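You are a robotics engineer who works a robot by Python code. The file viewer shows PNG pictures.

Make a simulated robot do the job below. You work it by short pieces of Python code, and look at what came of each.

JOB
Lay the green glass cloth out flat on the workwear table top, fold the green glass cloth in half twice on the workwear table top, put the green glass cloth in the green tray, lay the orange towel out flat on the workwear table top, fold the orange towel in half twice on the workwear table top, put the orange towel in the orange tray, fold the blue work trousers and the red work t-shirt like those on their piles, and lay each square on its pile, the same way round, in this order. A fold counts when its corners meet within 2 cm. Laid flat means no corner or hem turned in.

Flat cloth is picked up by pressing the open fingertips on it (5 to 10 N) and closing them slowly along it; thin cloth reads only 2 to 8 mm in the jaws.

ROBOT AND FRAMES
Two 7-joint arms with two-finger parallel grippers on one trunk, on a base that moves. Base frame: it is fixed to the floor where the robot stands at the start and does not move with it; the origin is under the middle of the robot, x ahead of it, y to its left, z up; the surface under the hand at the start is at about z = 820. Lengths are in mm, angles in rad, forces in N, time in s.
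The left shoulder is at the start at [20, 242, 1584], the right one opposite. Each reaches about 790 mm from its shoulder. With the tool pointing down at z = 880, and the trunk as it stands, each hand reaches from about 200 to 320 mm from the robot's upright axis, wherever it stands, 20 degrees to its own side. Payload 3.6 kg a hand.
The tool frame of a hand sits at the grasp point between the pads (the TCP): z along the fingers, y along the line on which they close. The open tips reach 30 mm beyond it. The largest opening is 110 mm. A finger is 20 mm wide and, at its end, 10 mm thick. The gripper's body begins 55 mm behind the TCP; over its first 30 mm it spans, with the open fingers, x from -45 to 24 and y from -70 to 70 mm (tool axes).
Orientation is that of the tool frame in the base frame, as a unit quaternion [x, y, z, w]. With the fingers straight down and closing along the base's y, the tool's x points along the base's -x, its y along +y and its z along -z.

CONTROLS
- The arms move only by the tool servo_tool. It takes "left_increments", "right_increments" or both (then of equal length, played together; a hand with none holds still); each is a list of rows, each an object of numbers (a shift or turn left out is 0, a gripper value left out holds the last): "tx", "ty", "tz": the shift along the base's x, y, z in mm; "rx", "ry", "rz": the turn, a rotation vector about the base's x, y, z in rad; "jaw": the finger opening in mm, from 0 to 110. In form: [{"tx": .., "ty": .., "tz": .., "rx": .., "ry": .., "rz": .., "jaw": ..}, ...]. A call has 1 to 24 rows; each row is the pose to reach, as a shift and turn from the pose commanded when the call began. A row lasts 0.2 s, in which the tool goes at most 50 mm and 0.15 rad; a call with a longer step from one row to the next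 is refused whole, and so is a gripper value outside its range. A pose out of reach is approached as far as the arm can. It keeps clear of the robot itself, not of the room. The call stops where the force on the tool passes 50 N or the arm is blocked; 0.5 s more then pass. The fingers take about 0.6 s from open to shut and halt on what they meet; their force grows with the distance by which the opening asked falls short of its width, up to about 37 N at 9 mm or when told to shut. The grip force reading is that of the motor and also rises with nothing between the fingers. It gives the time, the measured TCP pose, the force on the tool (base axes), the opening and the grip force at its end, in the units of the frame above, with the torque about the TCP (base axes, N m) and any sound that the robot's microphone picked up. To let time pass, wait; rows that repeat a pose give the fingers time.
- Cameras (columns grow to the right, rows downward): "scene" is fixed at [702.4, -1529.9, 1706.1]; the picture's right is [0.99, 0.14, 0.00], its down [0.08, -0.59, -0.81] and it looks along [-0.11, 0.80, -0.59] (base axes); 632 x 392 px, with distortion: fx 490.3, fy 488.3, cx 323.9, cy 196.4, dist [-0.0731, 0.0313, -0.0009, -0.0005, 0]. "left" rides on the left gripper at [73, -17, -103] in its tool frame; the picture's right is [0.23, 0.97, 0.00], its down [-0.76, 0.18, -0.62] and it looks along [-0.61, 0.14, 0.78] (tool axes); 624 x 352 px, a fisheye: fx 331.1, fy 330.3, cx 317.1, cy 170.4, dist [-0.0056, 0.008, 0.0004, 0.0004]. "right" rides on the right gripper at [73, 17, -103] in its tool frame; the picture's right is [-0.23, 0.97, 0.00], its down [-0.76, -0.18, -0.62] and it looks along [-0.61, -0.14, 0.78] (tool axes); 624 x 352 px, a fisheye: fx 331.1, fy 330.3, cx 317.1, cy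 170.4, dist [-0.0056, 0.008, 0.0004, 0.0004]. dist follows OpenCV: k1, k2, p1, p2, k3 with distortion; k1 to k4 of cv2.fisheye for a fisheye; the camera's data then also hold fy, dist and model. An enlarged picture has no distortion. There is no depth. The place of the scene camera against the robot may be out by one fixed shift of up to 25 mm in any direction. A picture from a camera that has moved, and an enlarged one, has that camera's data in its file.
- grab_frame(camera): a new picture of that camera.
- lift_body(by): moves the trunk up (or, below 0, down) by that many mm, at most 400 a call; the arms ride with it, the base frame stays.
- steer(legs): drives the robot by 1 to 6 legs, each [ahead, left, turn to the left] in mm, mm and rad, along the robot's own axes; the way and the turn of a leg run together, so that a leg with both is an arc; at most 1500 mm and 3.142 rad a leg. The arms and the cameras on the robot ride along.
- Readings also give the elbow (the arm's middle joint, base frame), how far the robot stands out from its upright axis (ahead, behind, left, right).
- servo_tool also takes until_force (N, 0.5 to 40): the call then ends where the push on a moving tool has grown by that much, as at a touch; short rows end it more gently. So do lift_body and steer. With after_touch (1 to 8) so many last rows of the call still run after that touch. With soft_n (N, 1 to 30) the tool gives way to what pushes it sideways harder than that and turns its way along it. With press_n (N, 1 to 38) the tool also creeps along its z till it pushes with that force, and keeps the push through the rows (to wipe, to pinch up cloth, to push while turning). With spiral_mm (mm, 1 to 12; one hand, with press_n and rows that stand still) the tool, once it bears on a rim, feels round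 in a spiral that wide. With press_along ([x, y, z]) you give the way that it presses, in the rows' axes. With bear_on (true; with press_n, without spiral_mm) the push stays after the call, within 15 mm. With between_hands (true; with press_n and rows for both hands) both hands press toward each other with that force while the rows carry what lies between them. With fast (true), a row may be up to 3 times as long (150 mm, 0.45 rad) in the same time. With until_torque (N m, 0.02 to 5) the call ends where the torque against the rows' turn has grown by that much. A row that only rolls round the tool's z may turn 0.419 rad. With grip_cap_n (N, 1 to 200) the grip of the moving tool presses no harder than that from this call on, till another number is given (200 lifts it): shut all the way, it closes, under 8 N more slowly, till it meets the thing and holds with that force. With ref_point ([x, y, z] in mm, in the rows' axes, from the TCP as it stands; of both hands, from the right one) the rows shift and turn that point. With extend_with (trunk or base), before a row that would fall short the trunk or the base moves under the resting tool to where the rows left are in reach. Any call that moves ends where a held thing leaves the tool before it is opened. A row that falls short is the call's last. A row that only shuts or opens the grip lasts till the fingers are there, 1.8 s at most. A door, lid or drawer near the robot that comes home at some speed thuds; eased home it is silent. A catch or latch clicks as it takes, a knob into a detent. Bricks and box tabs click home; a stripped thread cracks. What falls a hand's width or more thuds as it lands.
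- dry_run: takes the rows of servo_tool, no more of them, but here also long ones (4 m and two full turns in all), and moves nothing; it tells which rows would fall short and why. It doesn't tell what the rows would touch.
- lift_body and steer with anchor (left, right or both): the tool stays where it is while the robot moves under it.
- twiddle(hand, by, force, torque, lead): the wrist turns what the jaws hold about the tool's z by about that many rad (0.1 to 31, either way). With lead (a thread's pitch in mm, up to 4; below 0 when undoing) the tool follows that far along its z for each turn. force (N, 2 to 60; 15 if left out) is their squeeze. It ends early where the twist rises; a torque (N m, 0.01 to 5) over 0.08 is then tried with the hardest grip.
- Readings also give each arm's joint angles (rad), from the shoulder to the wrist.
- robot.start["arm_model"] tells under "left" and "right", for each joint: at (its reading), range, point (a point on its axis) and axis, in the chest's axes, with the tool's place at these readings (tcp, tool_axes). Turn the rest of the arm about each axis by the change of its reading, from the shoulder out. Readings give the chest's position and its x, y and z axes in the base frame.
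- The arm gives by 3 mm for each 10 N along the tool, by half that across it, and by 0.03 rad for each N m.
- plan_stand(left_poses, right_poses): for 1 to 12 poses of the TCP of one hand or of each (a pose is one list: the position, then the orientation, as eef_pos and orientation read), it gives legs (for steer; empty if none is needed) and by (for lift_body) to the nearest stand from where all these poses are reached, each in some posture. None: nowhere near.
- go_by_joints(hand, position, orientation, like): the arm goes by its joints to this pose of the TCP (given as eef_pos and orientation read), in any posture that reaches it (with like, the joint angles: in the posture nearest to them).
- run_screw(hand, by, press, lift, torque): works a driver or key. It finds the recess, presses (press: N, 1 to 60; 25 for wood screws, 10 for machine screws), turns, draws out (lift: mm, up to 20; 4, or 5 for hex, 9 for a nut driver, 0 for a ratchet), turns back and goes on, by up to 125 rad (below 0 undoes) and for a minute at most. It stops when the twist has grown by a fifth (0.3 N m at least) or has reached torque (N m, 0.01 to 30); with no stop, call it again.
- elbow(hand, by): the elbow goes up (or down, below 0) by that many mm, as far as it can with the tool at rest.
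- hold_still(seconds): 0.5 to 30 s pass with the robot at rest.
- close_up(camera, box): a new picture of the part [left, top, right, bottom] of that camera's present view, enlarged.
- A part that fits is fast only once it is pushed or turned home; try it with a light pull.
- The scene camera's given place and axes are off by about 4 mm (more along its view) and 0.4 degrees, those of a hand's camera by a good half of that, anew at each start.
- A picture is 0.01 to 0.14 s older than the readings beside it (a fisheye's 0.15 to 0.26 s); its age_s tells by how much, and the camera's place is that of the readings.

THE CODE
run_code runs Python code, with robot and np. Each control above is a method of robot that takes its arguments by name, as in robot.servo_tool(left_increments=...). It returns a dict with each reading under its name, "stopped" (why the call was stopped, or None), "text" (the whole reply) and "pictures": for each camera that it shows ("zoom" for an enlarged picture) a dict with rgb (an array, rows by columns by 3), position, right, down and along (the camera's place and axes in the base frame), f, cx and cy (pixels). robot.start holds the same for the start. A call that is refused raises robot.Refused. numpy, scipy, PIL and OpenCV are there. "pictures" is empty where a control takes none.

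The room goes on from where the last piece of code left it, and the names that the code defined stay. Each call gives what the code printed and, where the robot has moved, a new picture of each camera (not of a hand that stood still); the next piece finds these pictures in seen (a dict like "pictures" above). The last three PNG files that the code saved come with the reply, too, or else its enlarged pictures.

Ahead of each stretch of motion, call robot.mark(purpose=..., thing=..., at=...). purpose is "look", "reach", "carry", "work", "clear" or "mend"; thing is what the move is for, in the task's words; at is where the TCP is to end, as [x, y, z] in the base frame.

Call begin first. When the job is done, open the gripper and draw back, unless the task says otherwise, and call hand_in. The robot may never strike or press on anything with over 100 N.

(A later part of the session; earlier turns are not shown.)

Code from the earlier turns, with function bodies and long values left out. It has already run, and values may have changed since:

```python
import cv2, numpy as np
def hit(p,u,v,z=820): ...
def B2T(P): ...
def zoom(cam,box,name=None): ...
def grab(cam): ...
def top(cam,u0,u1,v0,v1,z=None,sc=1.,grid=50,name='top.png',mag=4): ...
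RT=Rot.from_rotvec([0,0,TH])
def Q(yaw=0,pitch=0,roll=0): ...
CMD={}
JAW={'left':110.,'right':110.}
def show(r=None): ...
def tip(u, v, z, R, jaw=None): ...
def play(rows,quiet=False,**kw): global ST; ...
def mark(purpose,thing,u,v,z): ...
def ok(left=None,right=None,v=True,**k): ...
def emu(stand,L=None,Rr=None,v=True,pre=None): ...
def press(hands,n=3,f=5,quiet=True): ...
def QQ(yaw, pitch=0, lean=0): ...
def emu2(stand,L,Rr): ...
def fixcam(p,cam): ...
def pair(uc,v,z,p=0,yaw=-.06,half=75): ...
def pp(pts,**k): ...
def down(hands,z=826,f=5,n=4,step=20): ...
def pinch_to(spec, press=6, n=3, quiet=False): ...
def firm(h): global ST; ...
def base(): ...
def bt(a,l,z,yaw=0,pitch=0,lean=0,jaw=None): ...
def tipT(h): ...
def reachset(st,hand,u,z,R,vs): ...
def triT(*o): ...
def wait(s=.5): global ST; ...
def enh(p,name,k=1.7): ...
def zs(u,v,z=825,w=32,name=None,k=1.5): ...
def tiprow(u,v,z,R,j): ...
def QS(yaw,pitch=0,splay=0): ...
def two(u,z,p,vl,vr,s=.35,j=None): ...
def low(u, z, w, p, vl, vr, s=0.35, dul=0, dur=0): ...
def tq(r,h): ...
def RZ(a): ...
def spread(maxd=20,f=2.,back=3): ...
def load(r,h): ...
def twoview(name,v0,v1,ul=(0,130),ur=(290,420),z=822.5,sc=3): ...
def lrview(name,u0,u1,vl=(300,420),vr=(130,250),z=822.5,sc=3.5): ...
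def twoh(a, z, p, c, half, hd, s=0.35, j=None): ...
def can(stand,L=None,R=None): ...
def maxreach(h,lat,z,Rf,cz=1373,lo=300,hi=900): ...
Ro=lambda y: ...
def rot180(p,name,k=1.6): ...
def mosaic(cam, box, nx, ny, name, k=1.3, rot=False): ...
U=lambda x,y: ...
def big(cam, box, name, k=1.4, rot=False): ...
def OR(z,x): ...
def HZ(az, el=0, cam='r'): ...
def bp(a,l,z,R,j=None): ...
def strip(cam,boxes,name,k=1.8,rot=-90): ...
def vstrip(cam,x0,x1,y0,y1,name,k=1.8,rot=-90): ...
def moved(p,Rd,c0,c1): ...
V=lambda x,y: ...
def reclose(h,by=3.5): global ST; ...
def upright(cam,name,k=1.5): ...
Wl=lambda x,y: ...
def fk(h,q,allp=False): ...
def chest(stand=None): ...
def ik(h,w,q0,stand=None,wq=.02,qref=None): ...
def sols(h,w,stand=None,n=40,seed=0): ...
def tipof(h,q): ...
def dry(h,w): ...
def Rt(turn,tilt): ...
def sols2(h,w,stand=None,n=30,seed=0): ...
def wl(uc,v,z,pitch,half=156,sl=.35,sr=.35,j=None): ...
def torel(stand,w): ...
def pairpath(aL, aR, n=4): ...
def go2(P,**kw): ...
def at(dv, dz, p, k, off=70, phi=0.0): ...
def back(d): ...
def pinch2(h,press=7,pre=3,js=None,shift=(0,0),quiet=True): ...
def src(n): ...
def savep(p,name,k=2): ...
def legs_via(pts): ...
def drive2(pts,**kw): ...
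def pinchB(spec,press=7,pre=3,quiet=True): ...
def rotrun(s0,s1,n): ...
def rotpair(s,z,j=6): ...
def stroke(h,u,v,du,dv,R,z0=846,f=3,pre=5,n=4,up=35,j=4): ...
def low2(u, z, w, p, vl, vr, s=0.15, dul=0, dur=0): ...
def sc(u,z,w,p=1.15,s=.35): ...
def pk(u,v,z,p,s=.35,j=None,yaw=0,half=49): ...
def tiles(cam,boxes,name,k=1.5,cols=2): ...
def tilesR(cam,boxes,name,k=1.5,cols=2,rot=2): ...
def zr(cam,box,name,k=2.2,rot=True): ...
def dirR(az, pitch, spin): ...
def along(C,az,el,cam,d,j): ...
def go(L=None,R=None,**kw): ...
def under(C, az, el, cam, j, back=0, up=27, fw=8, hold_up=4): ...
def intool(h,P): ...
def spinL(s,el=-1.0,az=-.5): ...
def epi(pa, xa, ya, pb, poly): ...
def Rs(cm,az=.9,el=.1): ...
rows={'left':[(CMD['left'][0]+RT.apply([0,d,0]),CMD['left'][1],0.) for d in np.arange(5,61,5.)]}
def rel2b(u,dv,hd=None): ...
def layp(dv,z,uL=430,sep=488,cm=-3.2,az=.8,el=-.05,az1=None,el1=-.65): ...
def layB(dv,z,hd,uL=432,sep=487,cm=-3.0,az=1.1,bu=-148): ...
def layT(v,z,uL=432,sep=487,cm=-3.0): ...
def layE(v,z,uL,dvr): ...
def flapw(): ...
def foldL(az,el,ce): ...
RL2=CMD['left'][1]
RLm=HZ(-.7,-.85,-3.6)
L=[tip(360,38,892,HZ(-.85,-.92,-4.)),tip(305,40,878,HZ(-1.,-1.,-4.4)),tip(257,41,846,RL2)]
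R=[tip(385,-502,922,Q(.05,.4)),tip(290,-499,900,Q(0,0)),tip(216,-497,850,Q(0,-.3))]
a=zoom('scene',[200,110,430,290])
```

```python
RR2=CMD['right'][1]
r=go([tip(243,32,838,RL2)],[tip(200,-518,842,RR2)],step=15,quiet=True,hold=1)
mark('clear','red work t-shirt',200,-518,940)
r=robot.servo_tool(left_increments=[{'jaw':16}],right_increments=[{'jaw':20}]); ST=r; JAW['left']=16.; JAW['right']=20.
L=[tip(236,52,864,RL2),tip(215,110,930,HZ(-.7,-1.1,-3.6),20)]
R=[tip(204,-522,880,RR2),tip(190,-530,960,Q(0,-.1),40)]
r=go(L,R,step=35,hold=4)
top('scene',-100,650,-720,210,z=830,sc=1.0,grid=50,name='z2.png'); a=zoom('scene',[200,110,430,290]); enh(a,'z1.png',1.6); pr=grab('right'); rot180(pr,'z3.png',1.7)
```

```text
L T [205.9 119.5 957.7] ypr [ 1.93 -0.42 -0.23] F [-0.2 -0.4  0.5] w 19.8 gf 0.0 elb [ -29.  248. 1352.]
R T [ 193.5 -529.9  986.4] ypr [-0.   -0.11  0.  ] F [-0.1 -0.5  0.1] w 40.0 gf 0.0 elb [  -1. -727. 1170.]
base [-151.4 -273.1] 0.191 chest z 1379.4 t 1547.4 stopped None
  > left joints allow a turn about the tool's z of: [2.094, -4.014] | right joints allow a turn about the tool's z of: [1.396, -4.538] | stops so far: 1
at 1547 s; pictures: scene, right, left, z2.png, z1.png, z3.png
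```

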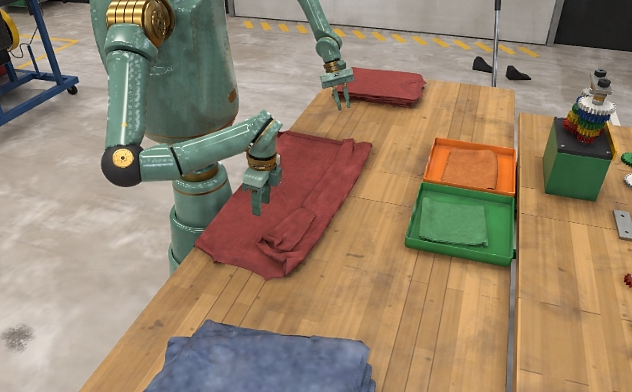

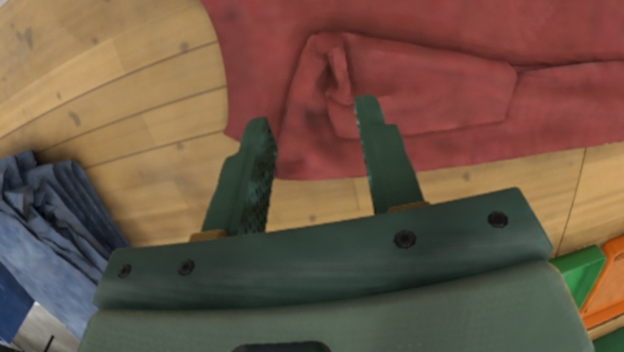

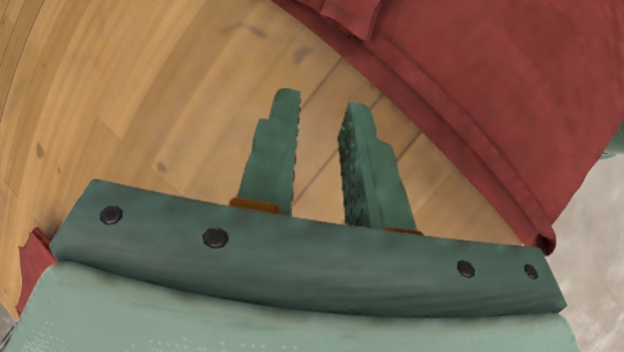

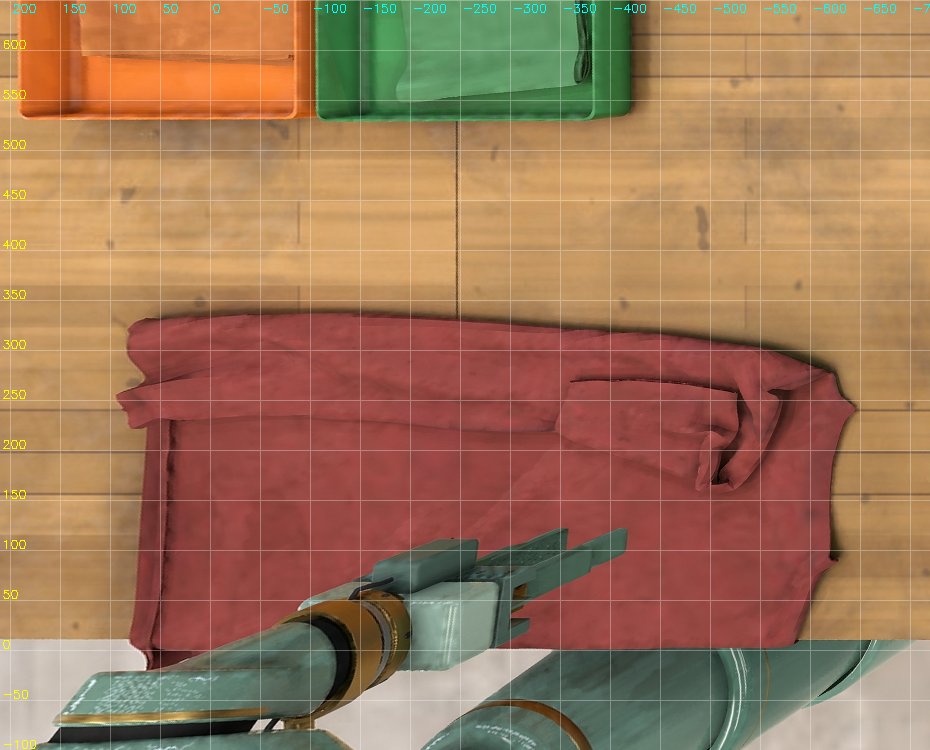

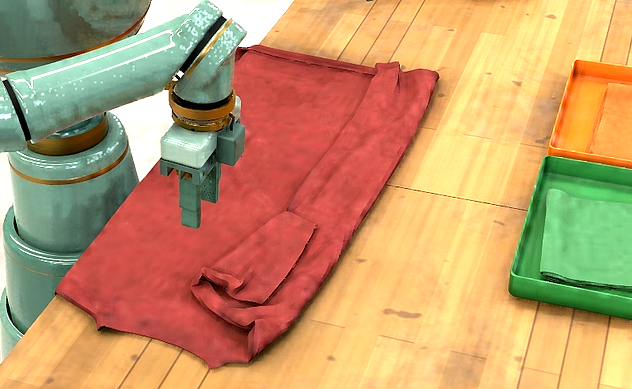

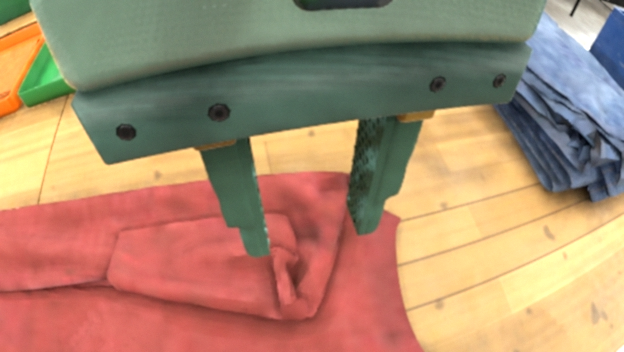

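```python
k1=zr('right',[210,10,400,200],'z1.png',2.3,True); a=zoom('scene',[245,200,330,285]); enh(a,'z2.png',1.9); b=zoom('scene',[275,115,385,183]); enh(b,'z3.png',1.9)
```

```text
at 1547 s; pictures: z1.png, z2.png, z3.png
```

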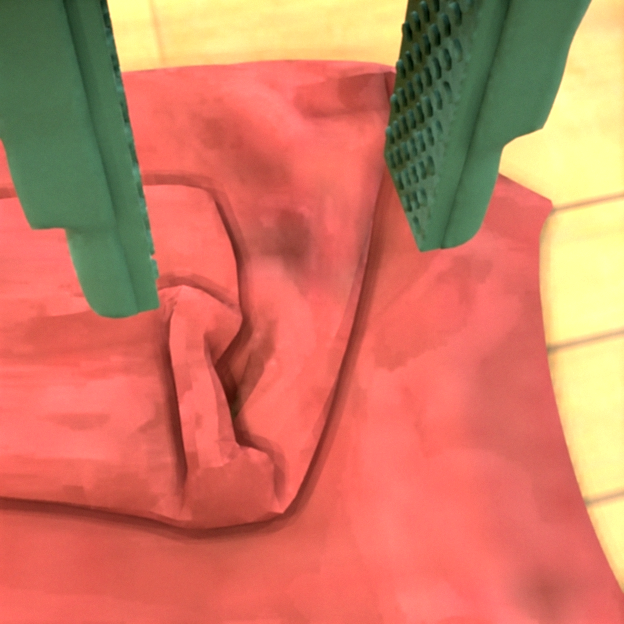

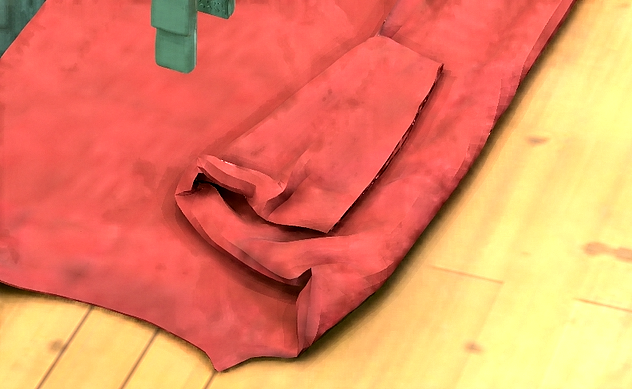

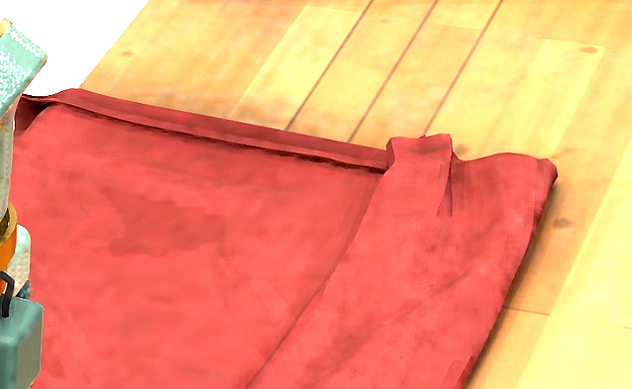

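```python
print('apex',triT((a,310,267),(k1,624-390,624-72)))
print('sleeve fold',triT((a,176,195),(k1,624-285,624-515)),'neck',triT((a,218,371),(k1,624-552,624-205)))
print('tip',triT((a,328,232),(k1,624-215,624-190)))
print('corner',B2T(hit(a,298,356,823)).round(), [B2T(hit(a,x,y,826)).round() for x,y in((330,328),(390,272),(450,195))])
print('hem end',[B2T(hit(b,x,y,828)).round() for x,y in((556,165),(450,150),(388,168),(80,90))])
```

```text
apex (array([ 272.5, -586.2,  861.2]), array([1., 1.]))
sleeve fold (array([ 164.9, -529.1,  835.4]), array([0.9, 0.9])) neck (array([ 237.4, -635.8,  819.6]), array([1.4, 1.4]))
tip (array([ 259.2, -530. ,  833.9]), array([0.9, 0.9]))
corner [ 274. -616.  823.] [array([ 284., -594.,  826.]), array([ 300., -543.,  826.]), array([ 311., -472.,  826.])]
hem end [array([327.,  79., 828.]), array([260.,  77., 828.]), array([230.,  45., 828.]), array([ 12.,  82., 828.])]
at 1547 s; pictures: none, as the robot has not moved
```

```python
RsL=QQ(1.57,.05,.35); RsR=Q(0,.35)
L=[tip(170,30,900,QQ(1.7,0,.15),2),tip(140,8,845,RsL,2),tip(140,12,829,RsL,2)]
R=[tip(225,-560,900,Q(0,.2),2),tip(246,-574,850,RsR,2),tip(284,-574,836,RsR,2)]
mark('work','red work t-shirt',284,-574,830)
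r=go(L,R,step=30,quiet=True)
p,R_=CMD['left']; d=RT.apply([0,92,0.])
r=play({'left':[(p,R_,2)]*3+[(p+d*k/5,R_,2) for k in range(1,6)]},True,press_n=2); print(load(r,'left'),tipT('left').round(1))
r=go([tip(150,110,860,RsL,2),tip(260,60,890,QQ(1.57,.3,0),2)],quiet=True,hold=3)
top('scene',-100,650,-720,210,z=830,sc=1.0,grid=50,name='z2.png'); a=zoom('scene',[245,200,330,285]); enh(a,'z1.png',1.9); b=zoom('scene',[265,115,385,190]); enh(b,'z3.png',1.9)
```

```text
left: Fz 0.4 y-load 12 tipz 828.45 roll -0.047 w 0.0 [142.  106.9 828.5]
at 1554 s; pictures: scene, right, left, z2.png, z1.png, z3.png
```

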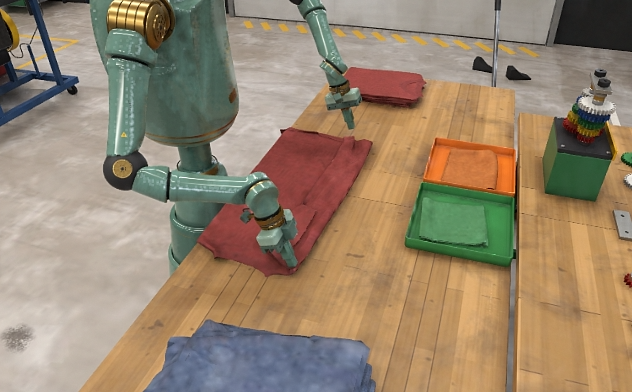

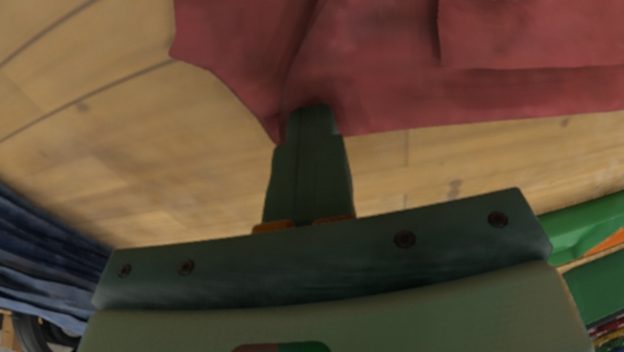

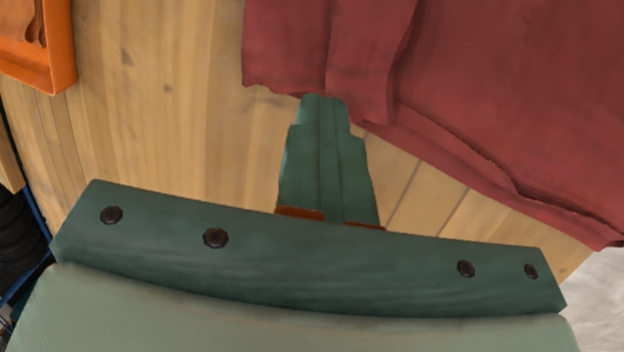

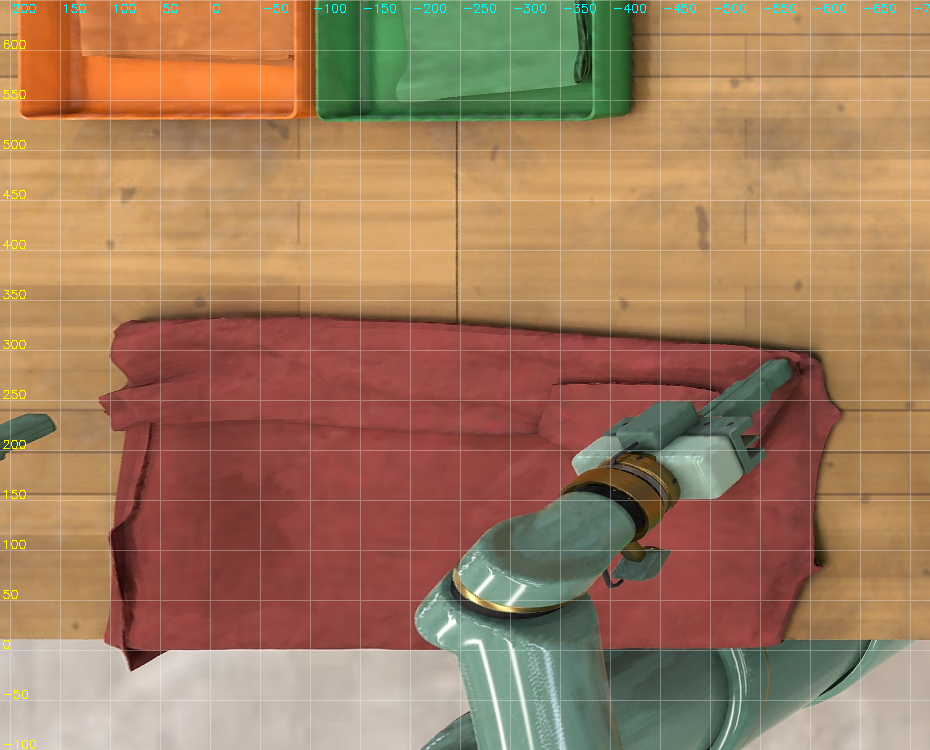

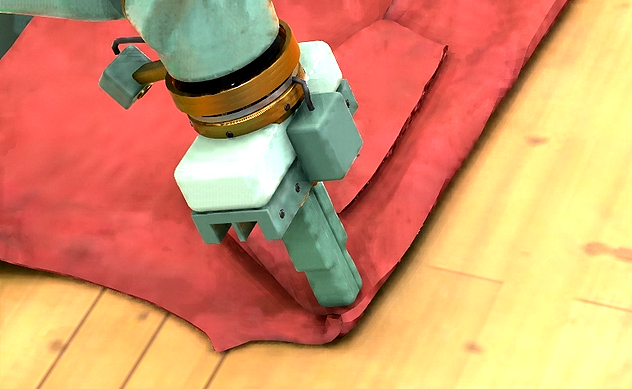

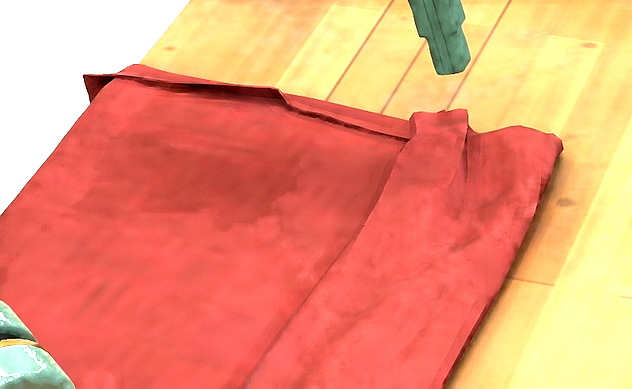

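```python
RdL=QQ(1.57,.6,0); RdR=Q(0,.6)
print(ok([tip(305,35,834,RdL,2),tip(415,35,830,RdL,2)],[tip(281,-572,835,RdR,2),tip(504,-568,830,RdR,2)]))
mark('work','red work t-shirt',504,-568,830)
r=go([tip(302,36,852,RdL,2),tip(305,35,836,RdL,2)],[tip(282,-572,838,Q(0,.5),2),tip(279,-570,836,RdR,2)],quiet=True,step=25)
rows={h:[(CMD[h][0],CMD[h][1],2)]*5 for h in('left','right')}
r=play(rows,True,press_n=11,press_along=[0,0,-1]); print(load(r,'left'),load(r,'right')); print(tipT('left'),tipT('right'))
```

```text
9 rows: left hand would fall short: row 3 (row 3: joint 5 at its end (1 is at the shoulder); short by 18.0 mm and 0.087 rad; another posture of the arm reaches the last pose; with extend_with the robot looks for a place from which the rows are in reach)
False
4 rows: left hand would fall short: row 3, 4 (row 3: joint 5 at its end (1 is at the shoulder); short by 16.0 mm and 0.07 rad; another posture of the arm reaches the last pose; with extend_with the robot looks for a place from which the rows are in reach)
Traceback (most recent call last):
  File "code563", line 4, in <module>
    r=go([tip(302,36,852,RdL,2),tip(305,35,836,RdL,2)],[tip(282,-572,838,Q(0,.5),2),tip(279,-570,836,RdR,2)],quiet=True,step=25)
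  File "code476", line 2, in go
    if not ok(L,R): raise Exception('not in reach')
                    ^^^^^^^^^^^^^^^^^^^^^^^^^^^^^^^
Exception: not in reach
at 1554 s; pictures: scene
```

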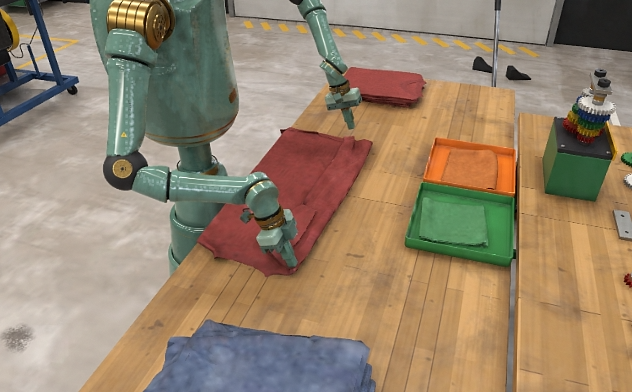

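```python
print(ST['left_joint angles'],ST['right_joint angles'])
for yaw in (2.0,1.2,.8,.4,0,-.5,-1.0,-1.57):
    out=[]
    for pit in (.5,.65):
        Rd=QQ(yaw,pit,0); out.append(int(ok([tip(285,45,880,QQ((yaw+1.57)/2,.3),2),tip(302,36,852,Rd,2),tip(305,35,834,Rd,2),tip(415,35,830,Rd,2)],None,v=False)))
    print(yaw,out)
```

```text
[1.337, 0.71, -2.14, 1.581, -2.417, 0.789, -0.674] [-0.094, 0.639, -0.267, 1.663, 0.757, -1.253, 0.876]
2.0 [1, 0]
1.2 [1, 0]
0.8 [1, 0]
0.4 [1, 0]
0 [1, 0]
-0.5 [0, 0]
-1.0 [0, 0]
-1.57 [0, 0]
at 1554 s; pictures: scene
```

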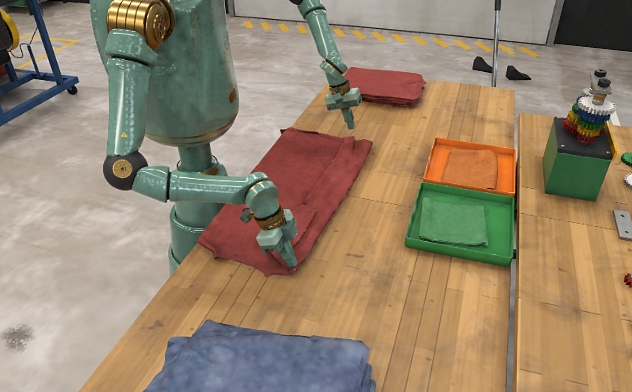

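```python
RdL=QQ(1.4,.5,0); RdR=Q(0,.6)
print(ok([tip(302,36,852,RdL,2),tip(305,35,834,RdL,2),tip(412,35,828,RdL,2)],[tip(282,-572,838,Q(0,.5),2),tip(281,-572,835,RdR,2),tip(504,-568,828,RdR,2)]))
mark('work','red work t-shirt',504,-568,830)
r=go([tip(302,36,852,RdL,2),tip(305,35,835,RdL,2)],[tip(282,-572,838,Q(0,.5),2),tip(279,-570,835,RdR,2)],quiet=True,step=25)
rows={h:[(CMD[h][0],CMD[h][1],2)]*6 for h in('left','right')}
r=play(rows,True,press_n=11,press_along=[0,0,-1]); print(load(r,'left'),load(r,'right')); print(tipT('left'),tipT('right'))
```

```text
True
left: Fz -5.7 y-load 9 tipz 827.98 roll -0.479 w 0.0 right: Fz -7.1 y-load -3 tipz 829.69 roll 0.004 w 0.2
[304.39  33.16 827.98] [ 277.9  -568.48  829.69]
at 1557 s; pictures: scene, right, left
```

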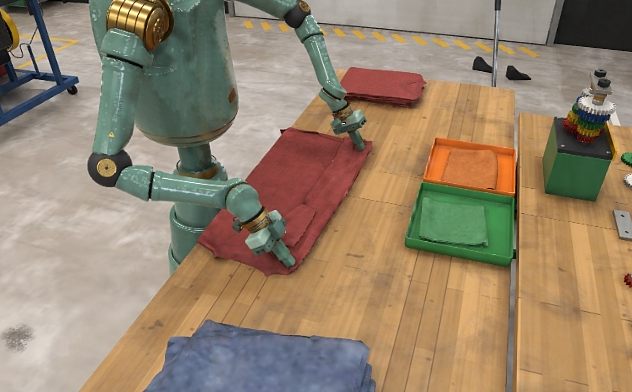

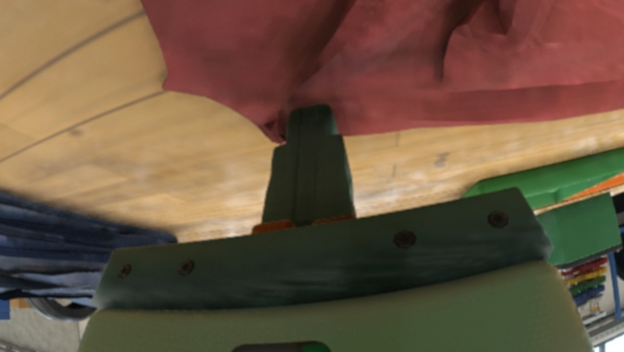

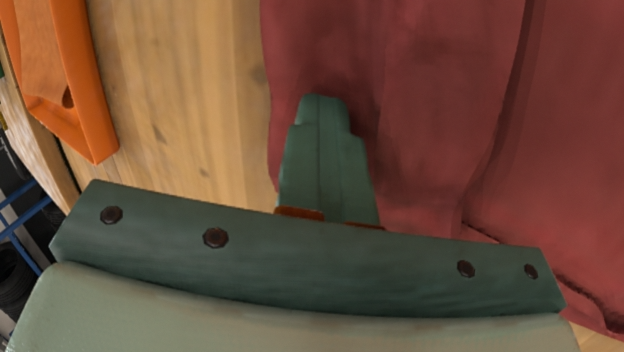

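```python
def drag2(dl,dr,n,pre=3,f=11):
    rows={}
    for h,d in(('left',dl),('right',dr)):
        if d is None: continue
        p,R_=CMD[h]; d=RT.apply([d[0],d[1],0.]); s=np.cumsum([.5]+[1]*(n-2)+[.5]); s=s/s[-1]
        rows[h]=[(p,R_,JAW[h])]*pre+[(p+d*k,R_,JAW[h]) for k in s]
    r=play(rows,True,press_n=f,press_along=[0,0,-1]); print([load(r,h) for h in rows],[tipT(h).round() for h in rows],r['stopped']); return r
drag2((36,0),(76,-1),8,4)
top('scene',-100,650,-720,210,z=830,sc=1.0,grid=50,name='z2.png');
```

```text
['left: Fz -10.7 y-load 11 tipz 827.28 roll -0.479 w 0.0', 'right: Fz -10.1 y-load 4 tipz 829.55 roll 0.008 w 0.2'] [array([337.,  33., 827.]), array([ 354., -569.,  830.])] None
at 1560 s; pictures: scene, right, left, z2.png
```

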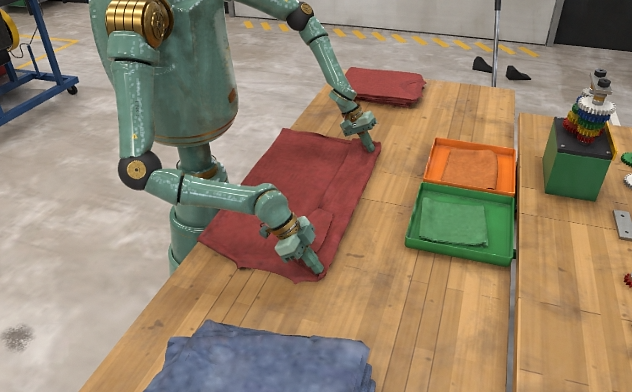

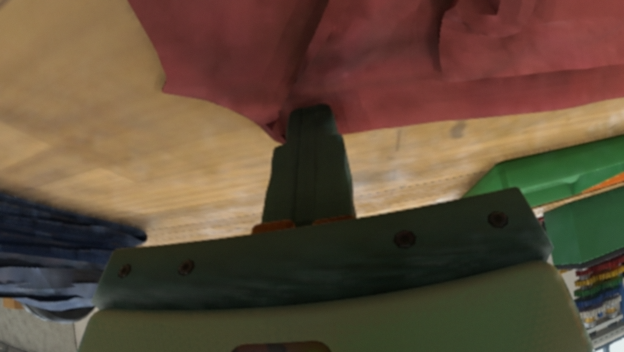

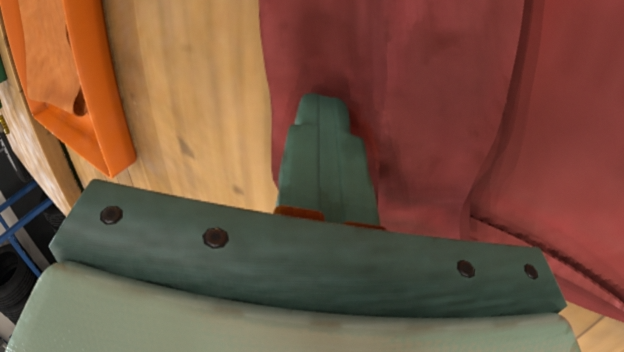

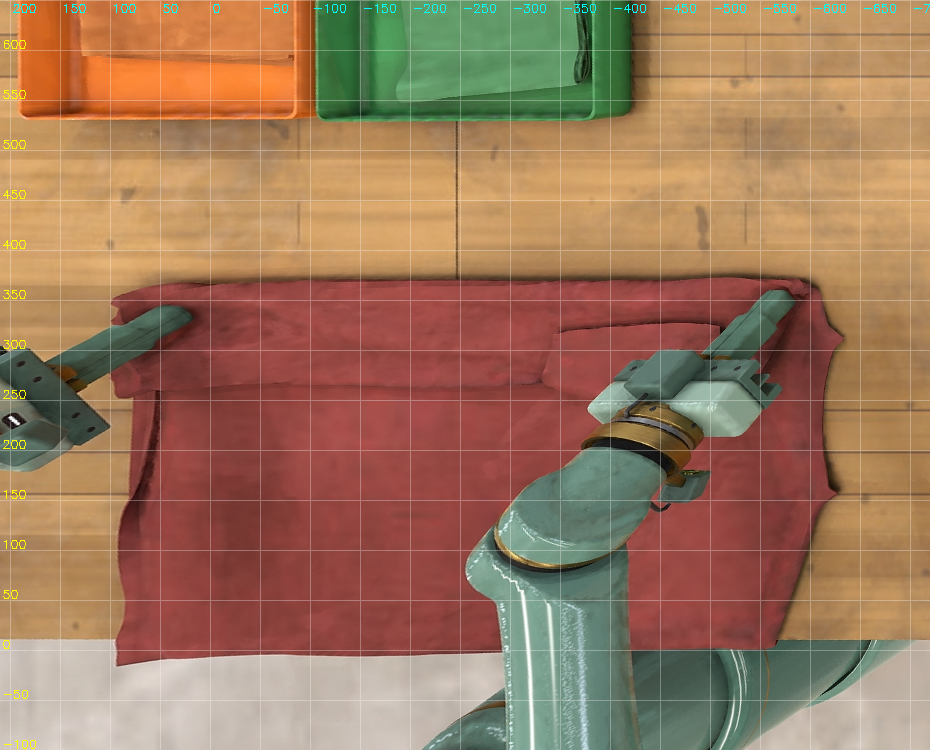

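```python
drag2((73,0),(148,4),14,2)
top('scene',-100,650,-720,210,z=830,sc=1.0,grid=50,name='z2.png'); a=zoom('scene',[170,190,330,290]); enh(a,'z1.png',1.8)
```

```text
['left: Fz -12.8 y-load 8 tipz 828.88 roll -0.479 w 0.0', 'right: Fz -10.3 y-load 0 tipz 828.76 roll 0.007 w 0.2'] [array([412.,  33., 829.]), array([ 502., -566.,  829.])] None
at 1564 s; pictures: scene, right, left, z2.png, z1.png
```

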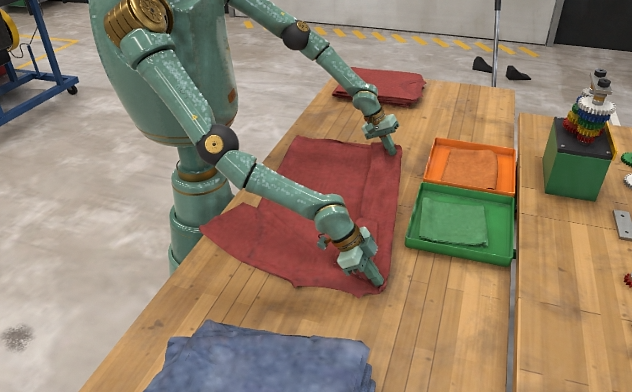

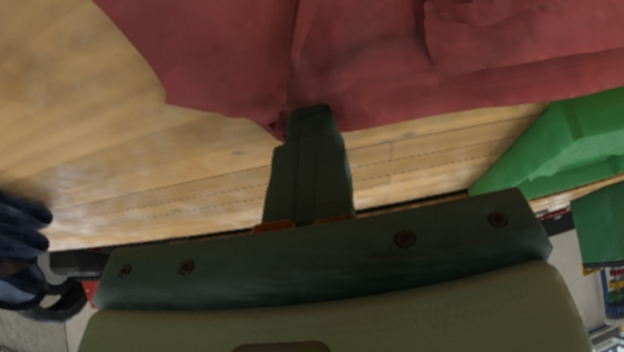

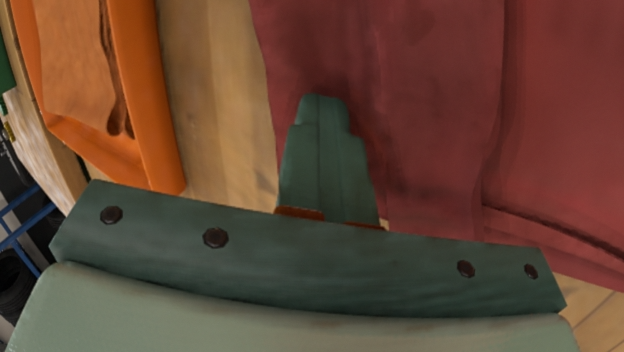

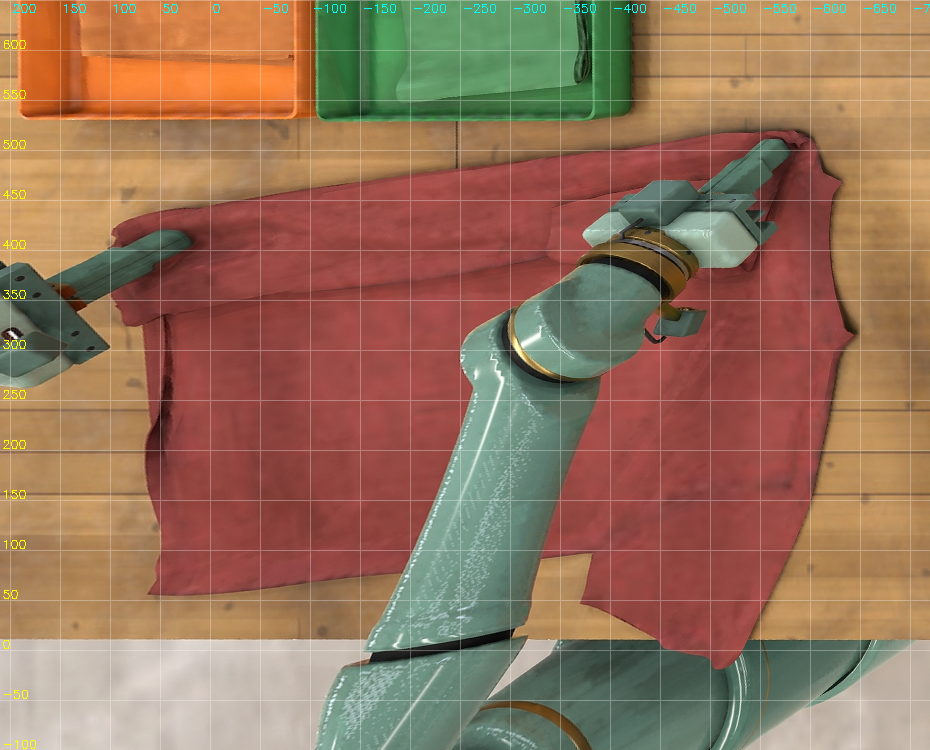

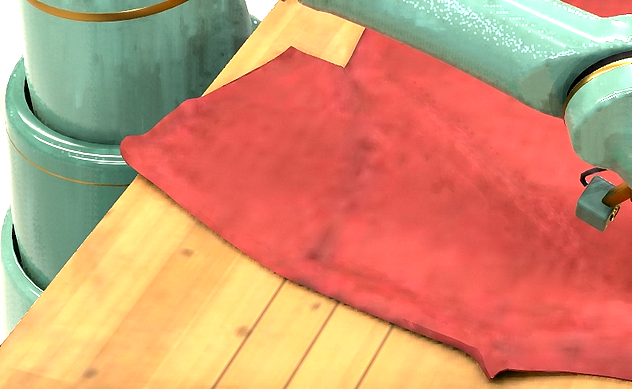

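```python
up=[tip(400,40,880,RdL,30)],[tip(490,-566,880,RdR,30)]
for yl in (1.57,-1.57):
    Lc=up[0]+[tip(250,70,930,QQ((1.4+yl)/2,.1),44),tip(70,45,880,QQ(yl,-.1),44),tip(70,45,828,QQ(yl,-.1),44),tip(180,50,910,QQ(yl,0)),tip(290,60,845,QQ(yl,0))]
    print('L',yl,ok(Lc))
for yr in (1.57,-1.57):
    Rc=up[1]+[tip(250,-560,930,QQ(yr/2,.1),44),tip(0,-500,880,QQ(yr,-.1),44),tip(0,-500,826,QQ(yr,-.1),44),tip(240,-480,950,QQ(yr,0)),tip(475,-450,850,QQ(yr,.3))]
    print('R',yr,ok(None,Rc))
```

```text
L 1.57 True
24 rows: left hand would fall short: row 14, 15, 16, 17, 18, 19, 20, 21, 22, 23, 24 (row 14: joint 3, 7 at its end (1 is at the shoulder); short by 4.0 mm and 0.035 rad; another posture of the arm reaches the last pose; with extend_with the robot looks for a place from which the rows are in reach)
L -1.57 False
R 1.57 True
R -1.57 True
at 1564 s; pictures: scene
```

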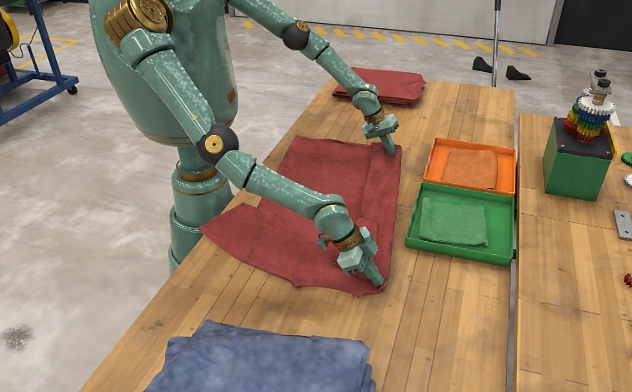

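```python
mark('reach','red work t-shirt',0,-505,826)
L=[tip(402,38,875,RdL,10),tip(250,70,925,QQ(1.55,.15),36),tip(72,50,900,QQ(1.6,-.1),44)]
R=[tip(492,-566,875,RdR,10),tip(250,-560,930,QQ(.85,.15),36),tip(0,-510,900,QQ(1.67,-.1),44)]
r=go(L,R,hold=4); print(ST['left_joint angles'],ST['right_joint angles'])
top('scene',-100,650,-720,210,z=826,sc=1.0,grid=50,name='z2.png'); pl=grab('left'); pr=grab('right')
```

```text
!! left off by 6.4 0.007
!! right off by 5.1 0.01
L T [ 75.4  51.8 923.7] ypr [1.6  0.   0.11] F [ 0.4 -0.2  0.1] w 43.6 gf 0.0 elb [ -22.  234. 1306.]
R T [   2.3 -510.9  924.9] ypr [1.68 0.01 0.09] F [-0.4  0.4 -0.5] w 44.0 gf 0.0 elb [ -63. -769. 1212.]
base [-151.4 -273.1] 0.191 chest z 1378.2 t 1568.1 stopped None
  > left joints allow a turn about the tool's z of: [2.443, -4.363] | right joints allow a turn about the tool's z of: [3.84, -3.316] | stops so far: 1
[1.337, 0.913, -2.211, 1.962, -2.337, 1.107, -0.794] [-0.3, 1.058, -0.803, 2.365, 0.935, -1.623, 0.094]
at 1568 s; pictures: scene, right, left, z2.png
```

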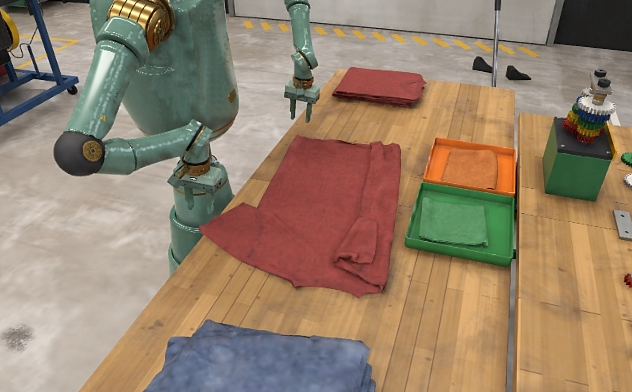

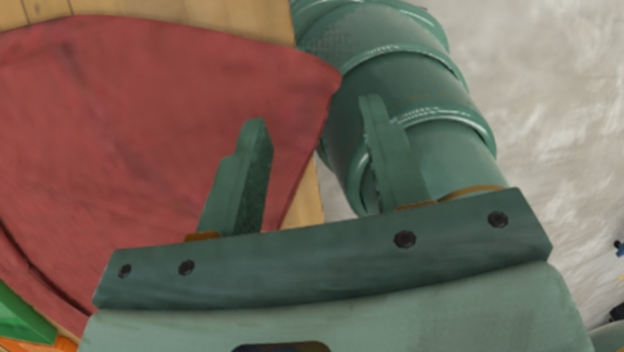

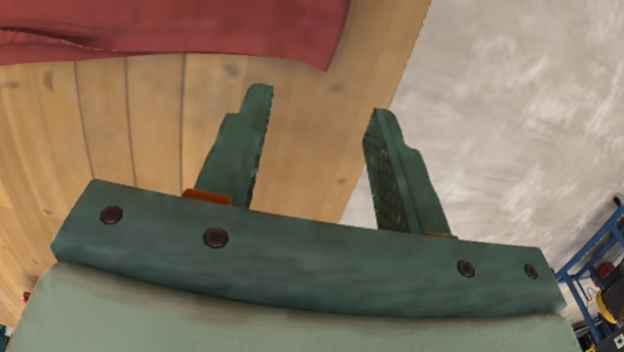

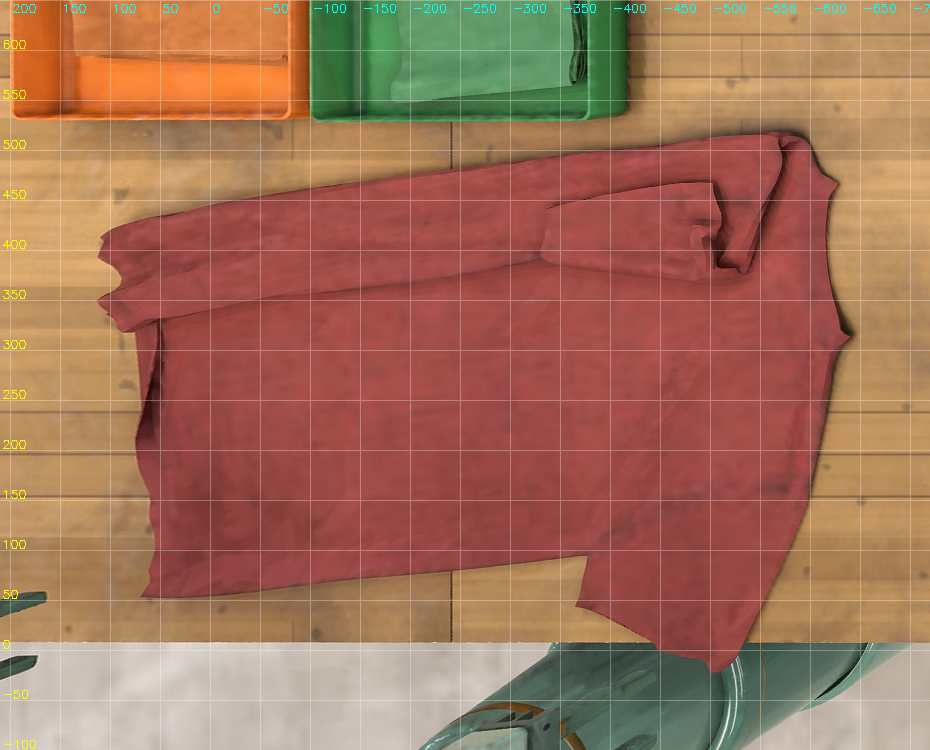

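```python
ps=grab('scene')
print('hem corner',B2T(hit(pl,327,72,824)).round(),[B2T(hit(pl,x,y,824)).round() for x,y in((349,5),(290,60),(230,53))])
print('sleeve tip',B2T(hit(pr,342,76,822)).round(),[B2T(hit(pr,x,y,822)).round() for x,y in((300,50),(250,39),(318,145),(283,222))],'edge',[B2T(hit(pr,x,y,820)).round() for x,y in((292,20),(322,200))])
a=zoom('scene',[185,205,245,250]); print(triT((pr,342,76),(ps,199.5,228)))
```

```text
hem corner [ 57.  56. 824.] [array([ 56.,   9., 824.]), array([ 83.,  53., 824.]), array([122.,  55., 824.])]
sleeve tip [ -22. -499.  822.] [array([   3., -522.,  822.]), array([  33., -535.,  822.]), array([   1., -447.,  822.]), array([  42., -371.,  822.])] edge [array([   5., -542.,  820.]), array([   4., -388.,  820.])]
(array([ -19.9, -498.8,  826.5]), array([3., 3.]))
at 1568 s; pictures: 4369_zoom.png
```

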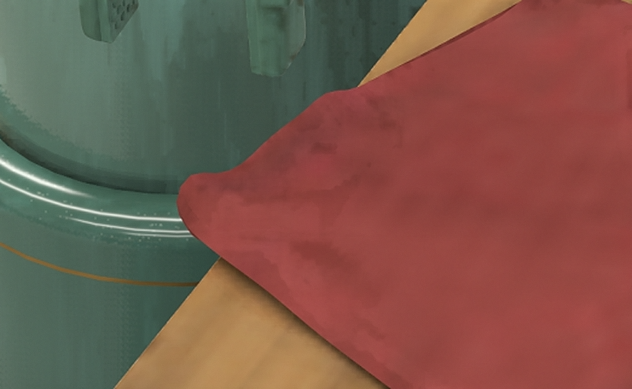

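```python
RpL=QQ(1.6,.1); RpR=QQ(1.62,.17)
r=go([tip(65,42,850,RpL,42),tip(65,41,830,RpL,42)],[tip(-11,-499,850,RpR,46),tip(-11,-499,829,RpR,46)],quiet=True,hold=1,step=30)
r=pinchB({'left':(18,0),'right':(21,1)},press=7,pre=3)
show(); zr('left',[220,20,420,220],'z1.png',2.2,False); zr('right',[210,20,410,220],'z2.png',2.2,False);
```

```text
left: Fz -6.2 y-load -6 tipz 823.05 roll -0.099 w 2.0 gf 37.3
right: Fz -11.7 y-load 5 tipz 821.43 roll -0.149 w 7.7 gf 7.2
L T [ 79.3  39.2 852.9] ypr [ 1.6 -0.  -0.1] F [-2.   0.3  6. ] w 2.0 gf 37.3 elb [ -25.  217. 1252.]
R T [   0.5 -497.   851.1] ypr [ 1.62 -0.01 -0.15] F [-13.4  -1.    9.8] w 7.7 gf 7.2 elb [-104. -744. 1174.]
base [-151.5 -273.1] 0.191 chest z 1378.5 t 1571.9 stopped None
  > left joints allow a turn about the tool's z of: [2.967, -4.014] | right joints allow a turn about the tool's z of: [3.316, -4.189] | stops so far: 1
at 1572 s; pictures: scene, right, left, z1.png, z2.png
```

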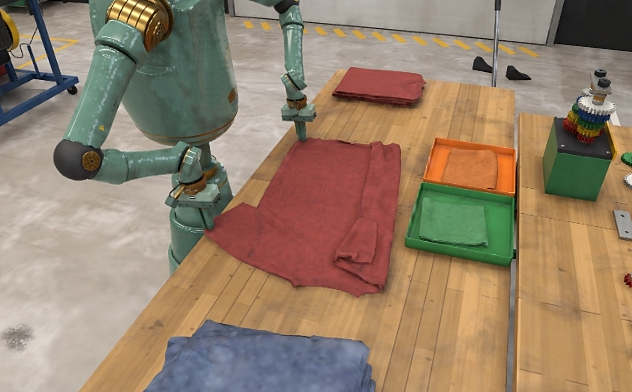

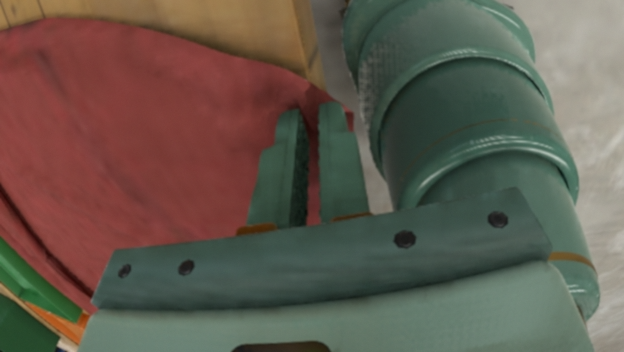

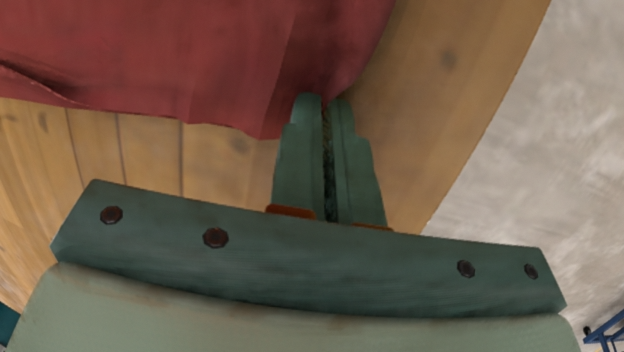

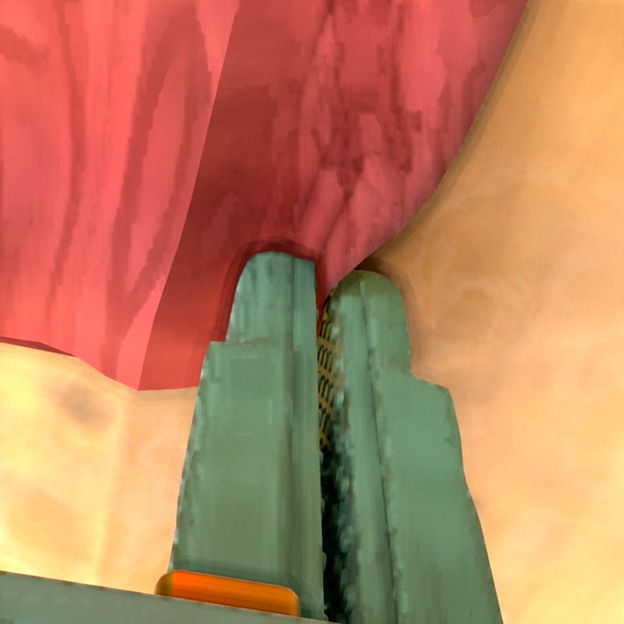

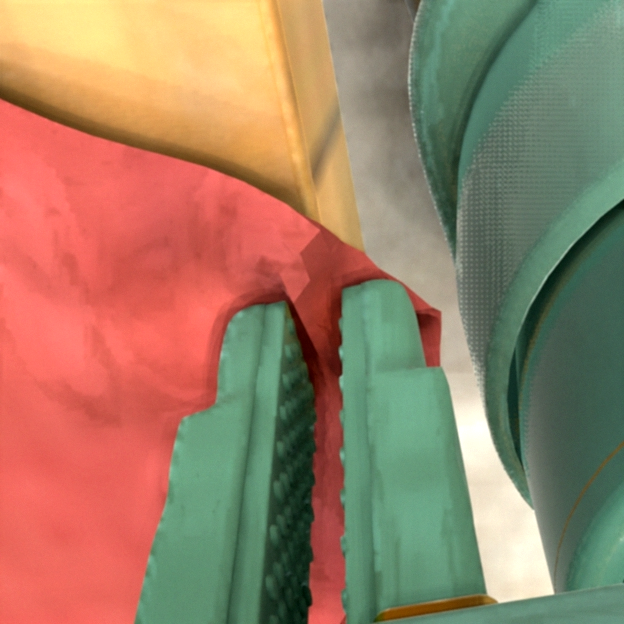

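```python
mark('mend','red work t-shirt',0,-499,826)
Rs2=QQ(1.62,.6)
w=[tip(2,-498,832,RpR,14),tip(-12,-499,848,QQ(1.62,.4),40),tip(-26,-499,832,Rs2,46)]
print(ok(None,w+[tip(-26,-499,815,Rs2,46),tip(-8,-499,813,Rs2,46),tip(6,-499,826,Rs2,0)]))
r=go(None,w,step=20,hold=3)
k=zr('right',[210,20,410,220],'z2.png',2.2,False); a=zoom('scene',[180,200,240,250]); enh(a,'z1.png',1.9)
```

```text
True
!! right off by 6.5 0.018
L T [ 82.   39.2 851.3] ypr [ 1.6 -0.  -0.1] F [-1.  -1.5  6.5] w 2.0 gf 36.6 elb [ -25.  217. 1252.]
R T [ -36.6 -498.6  855.5] ypr [ 1.6  -0.03 -0.62] F [ 0.1 -0.3 -0.6] w 45.7 gf 0.0 elb [-171. -730. 1180.]
base [-151.4 -273.1] 0.191 chest z 1379.4 t 1573.8 stopped None
  > right joints allow a turn about the tool's z of: [4.887, -4.712] | stops so far: 1
at 1574 s; pictures: scene, right, z2.png, z1.png
```

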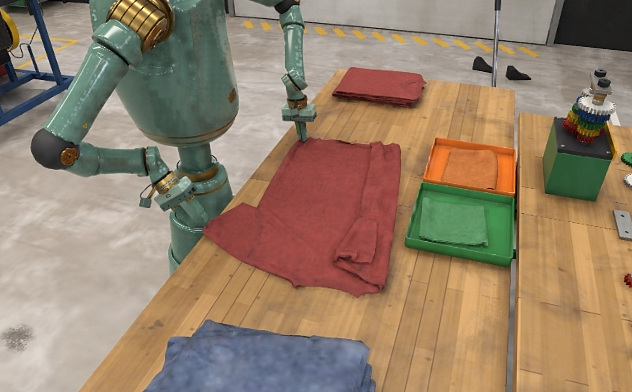

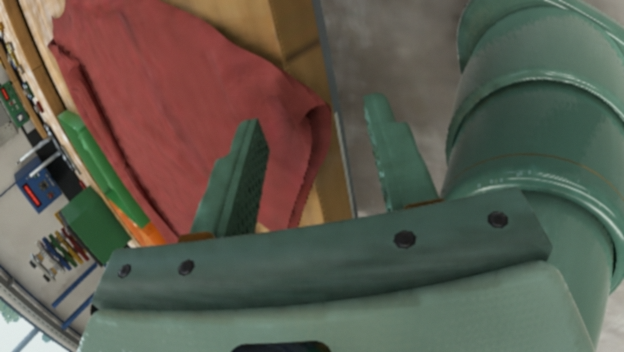

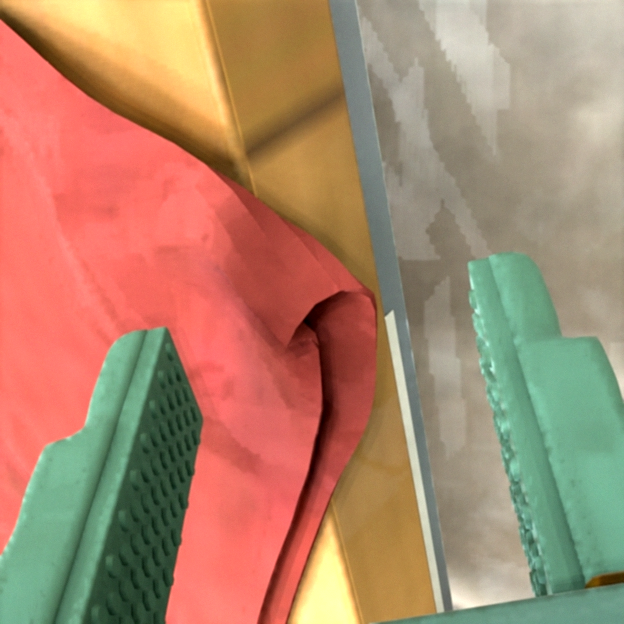

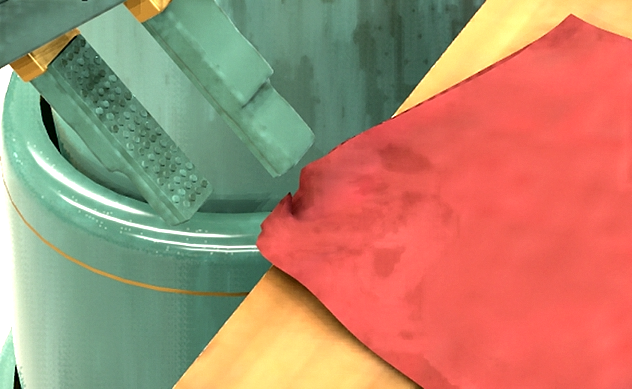

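```python
print(triT((k,372,297),(a,262,228)),triT((k,372,297),(a,290,195)))
print('edge',B2T(hit(k,232,120,819)).round(1),B2T(hit(k,335,530,819)).round(1))
v=-502
r=go(None,[tip(-16,v,817,Rs2,46),tip(12,v,816,Rs2,46)],step=14,hold=3)
k=zr('right',[210,20,410,220],'z2.png',2.2,False); a=zoom('scene',[180,200,240,250]); enh(a,'z1.png',1.9)
```

```text
(array([ -16.6, -498.1,  812.8]), array([2.4, 2.4])) (array([ -12.8, -490.4,  814.4]), array([5.1, 5.1]))
edge [   2.4 -529.1  819. ] [   2.8 -436.3  819. ]
L T [ 82.   39.2 851.3] ypr [ 1.6 -0.  -0.1] F [-0.1  0.2  6.1] w 2.0 gf 37.1 elb [ -25.  217. 1252.]
R T [  -5.2 -502.8  840.6] ypr [ 1.61 -0.03 -0.6 ] F [ 0.1 -0.2  0.4] w 45.7 gf 0.0 elb [-150. -727. 1172.]
base [-151.4 -273.1] 0.191 chest z 1379.3 t 1575.3 stopped None
  > right joints allow a turn about the tool's z of: [4.712, -4.538] | stops so far: 1
at 1575 s; pictures: scene, right, z2.png, z1.png
```

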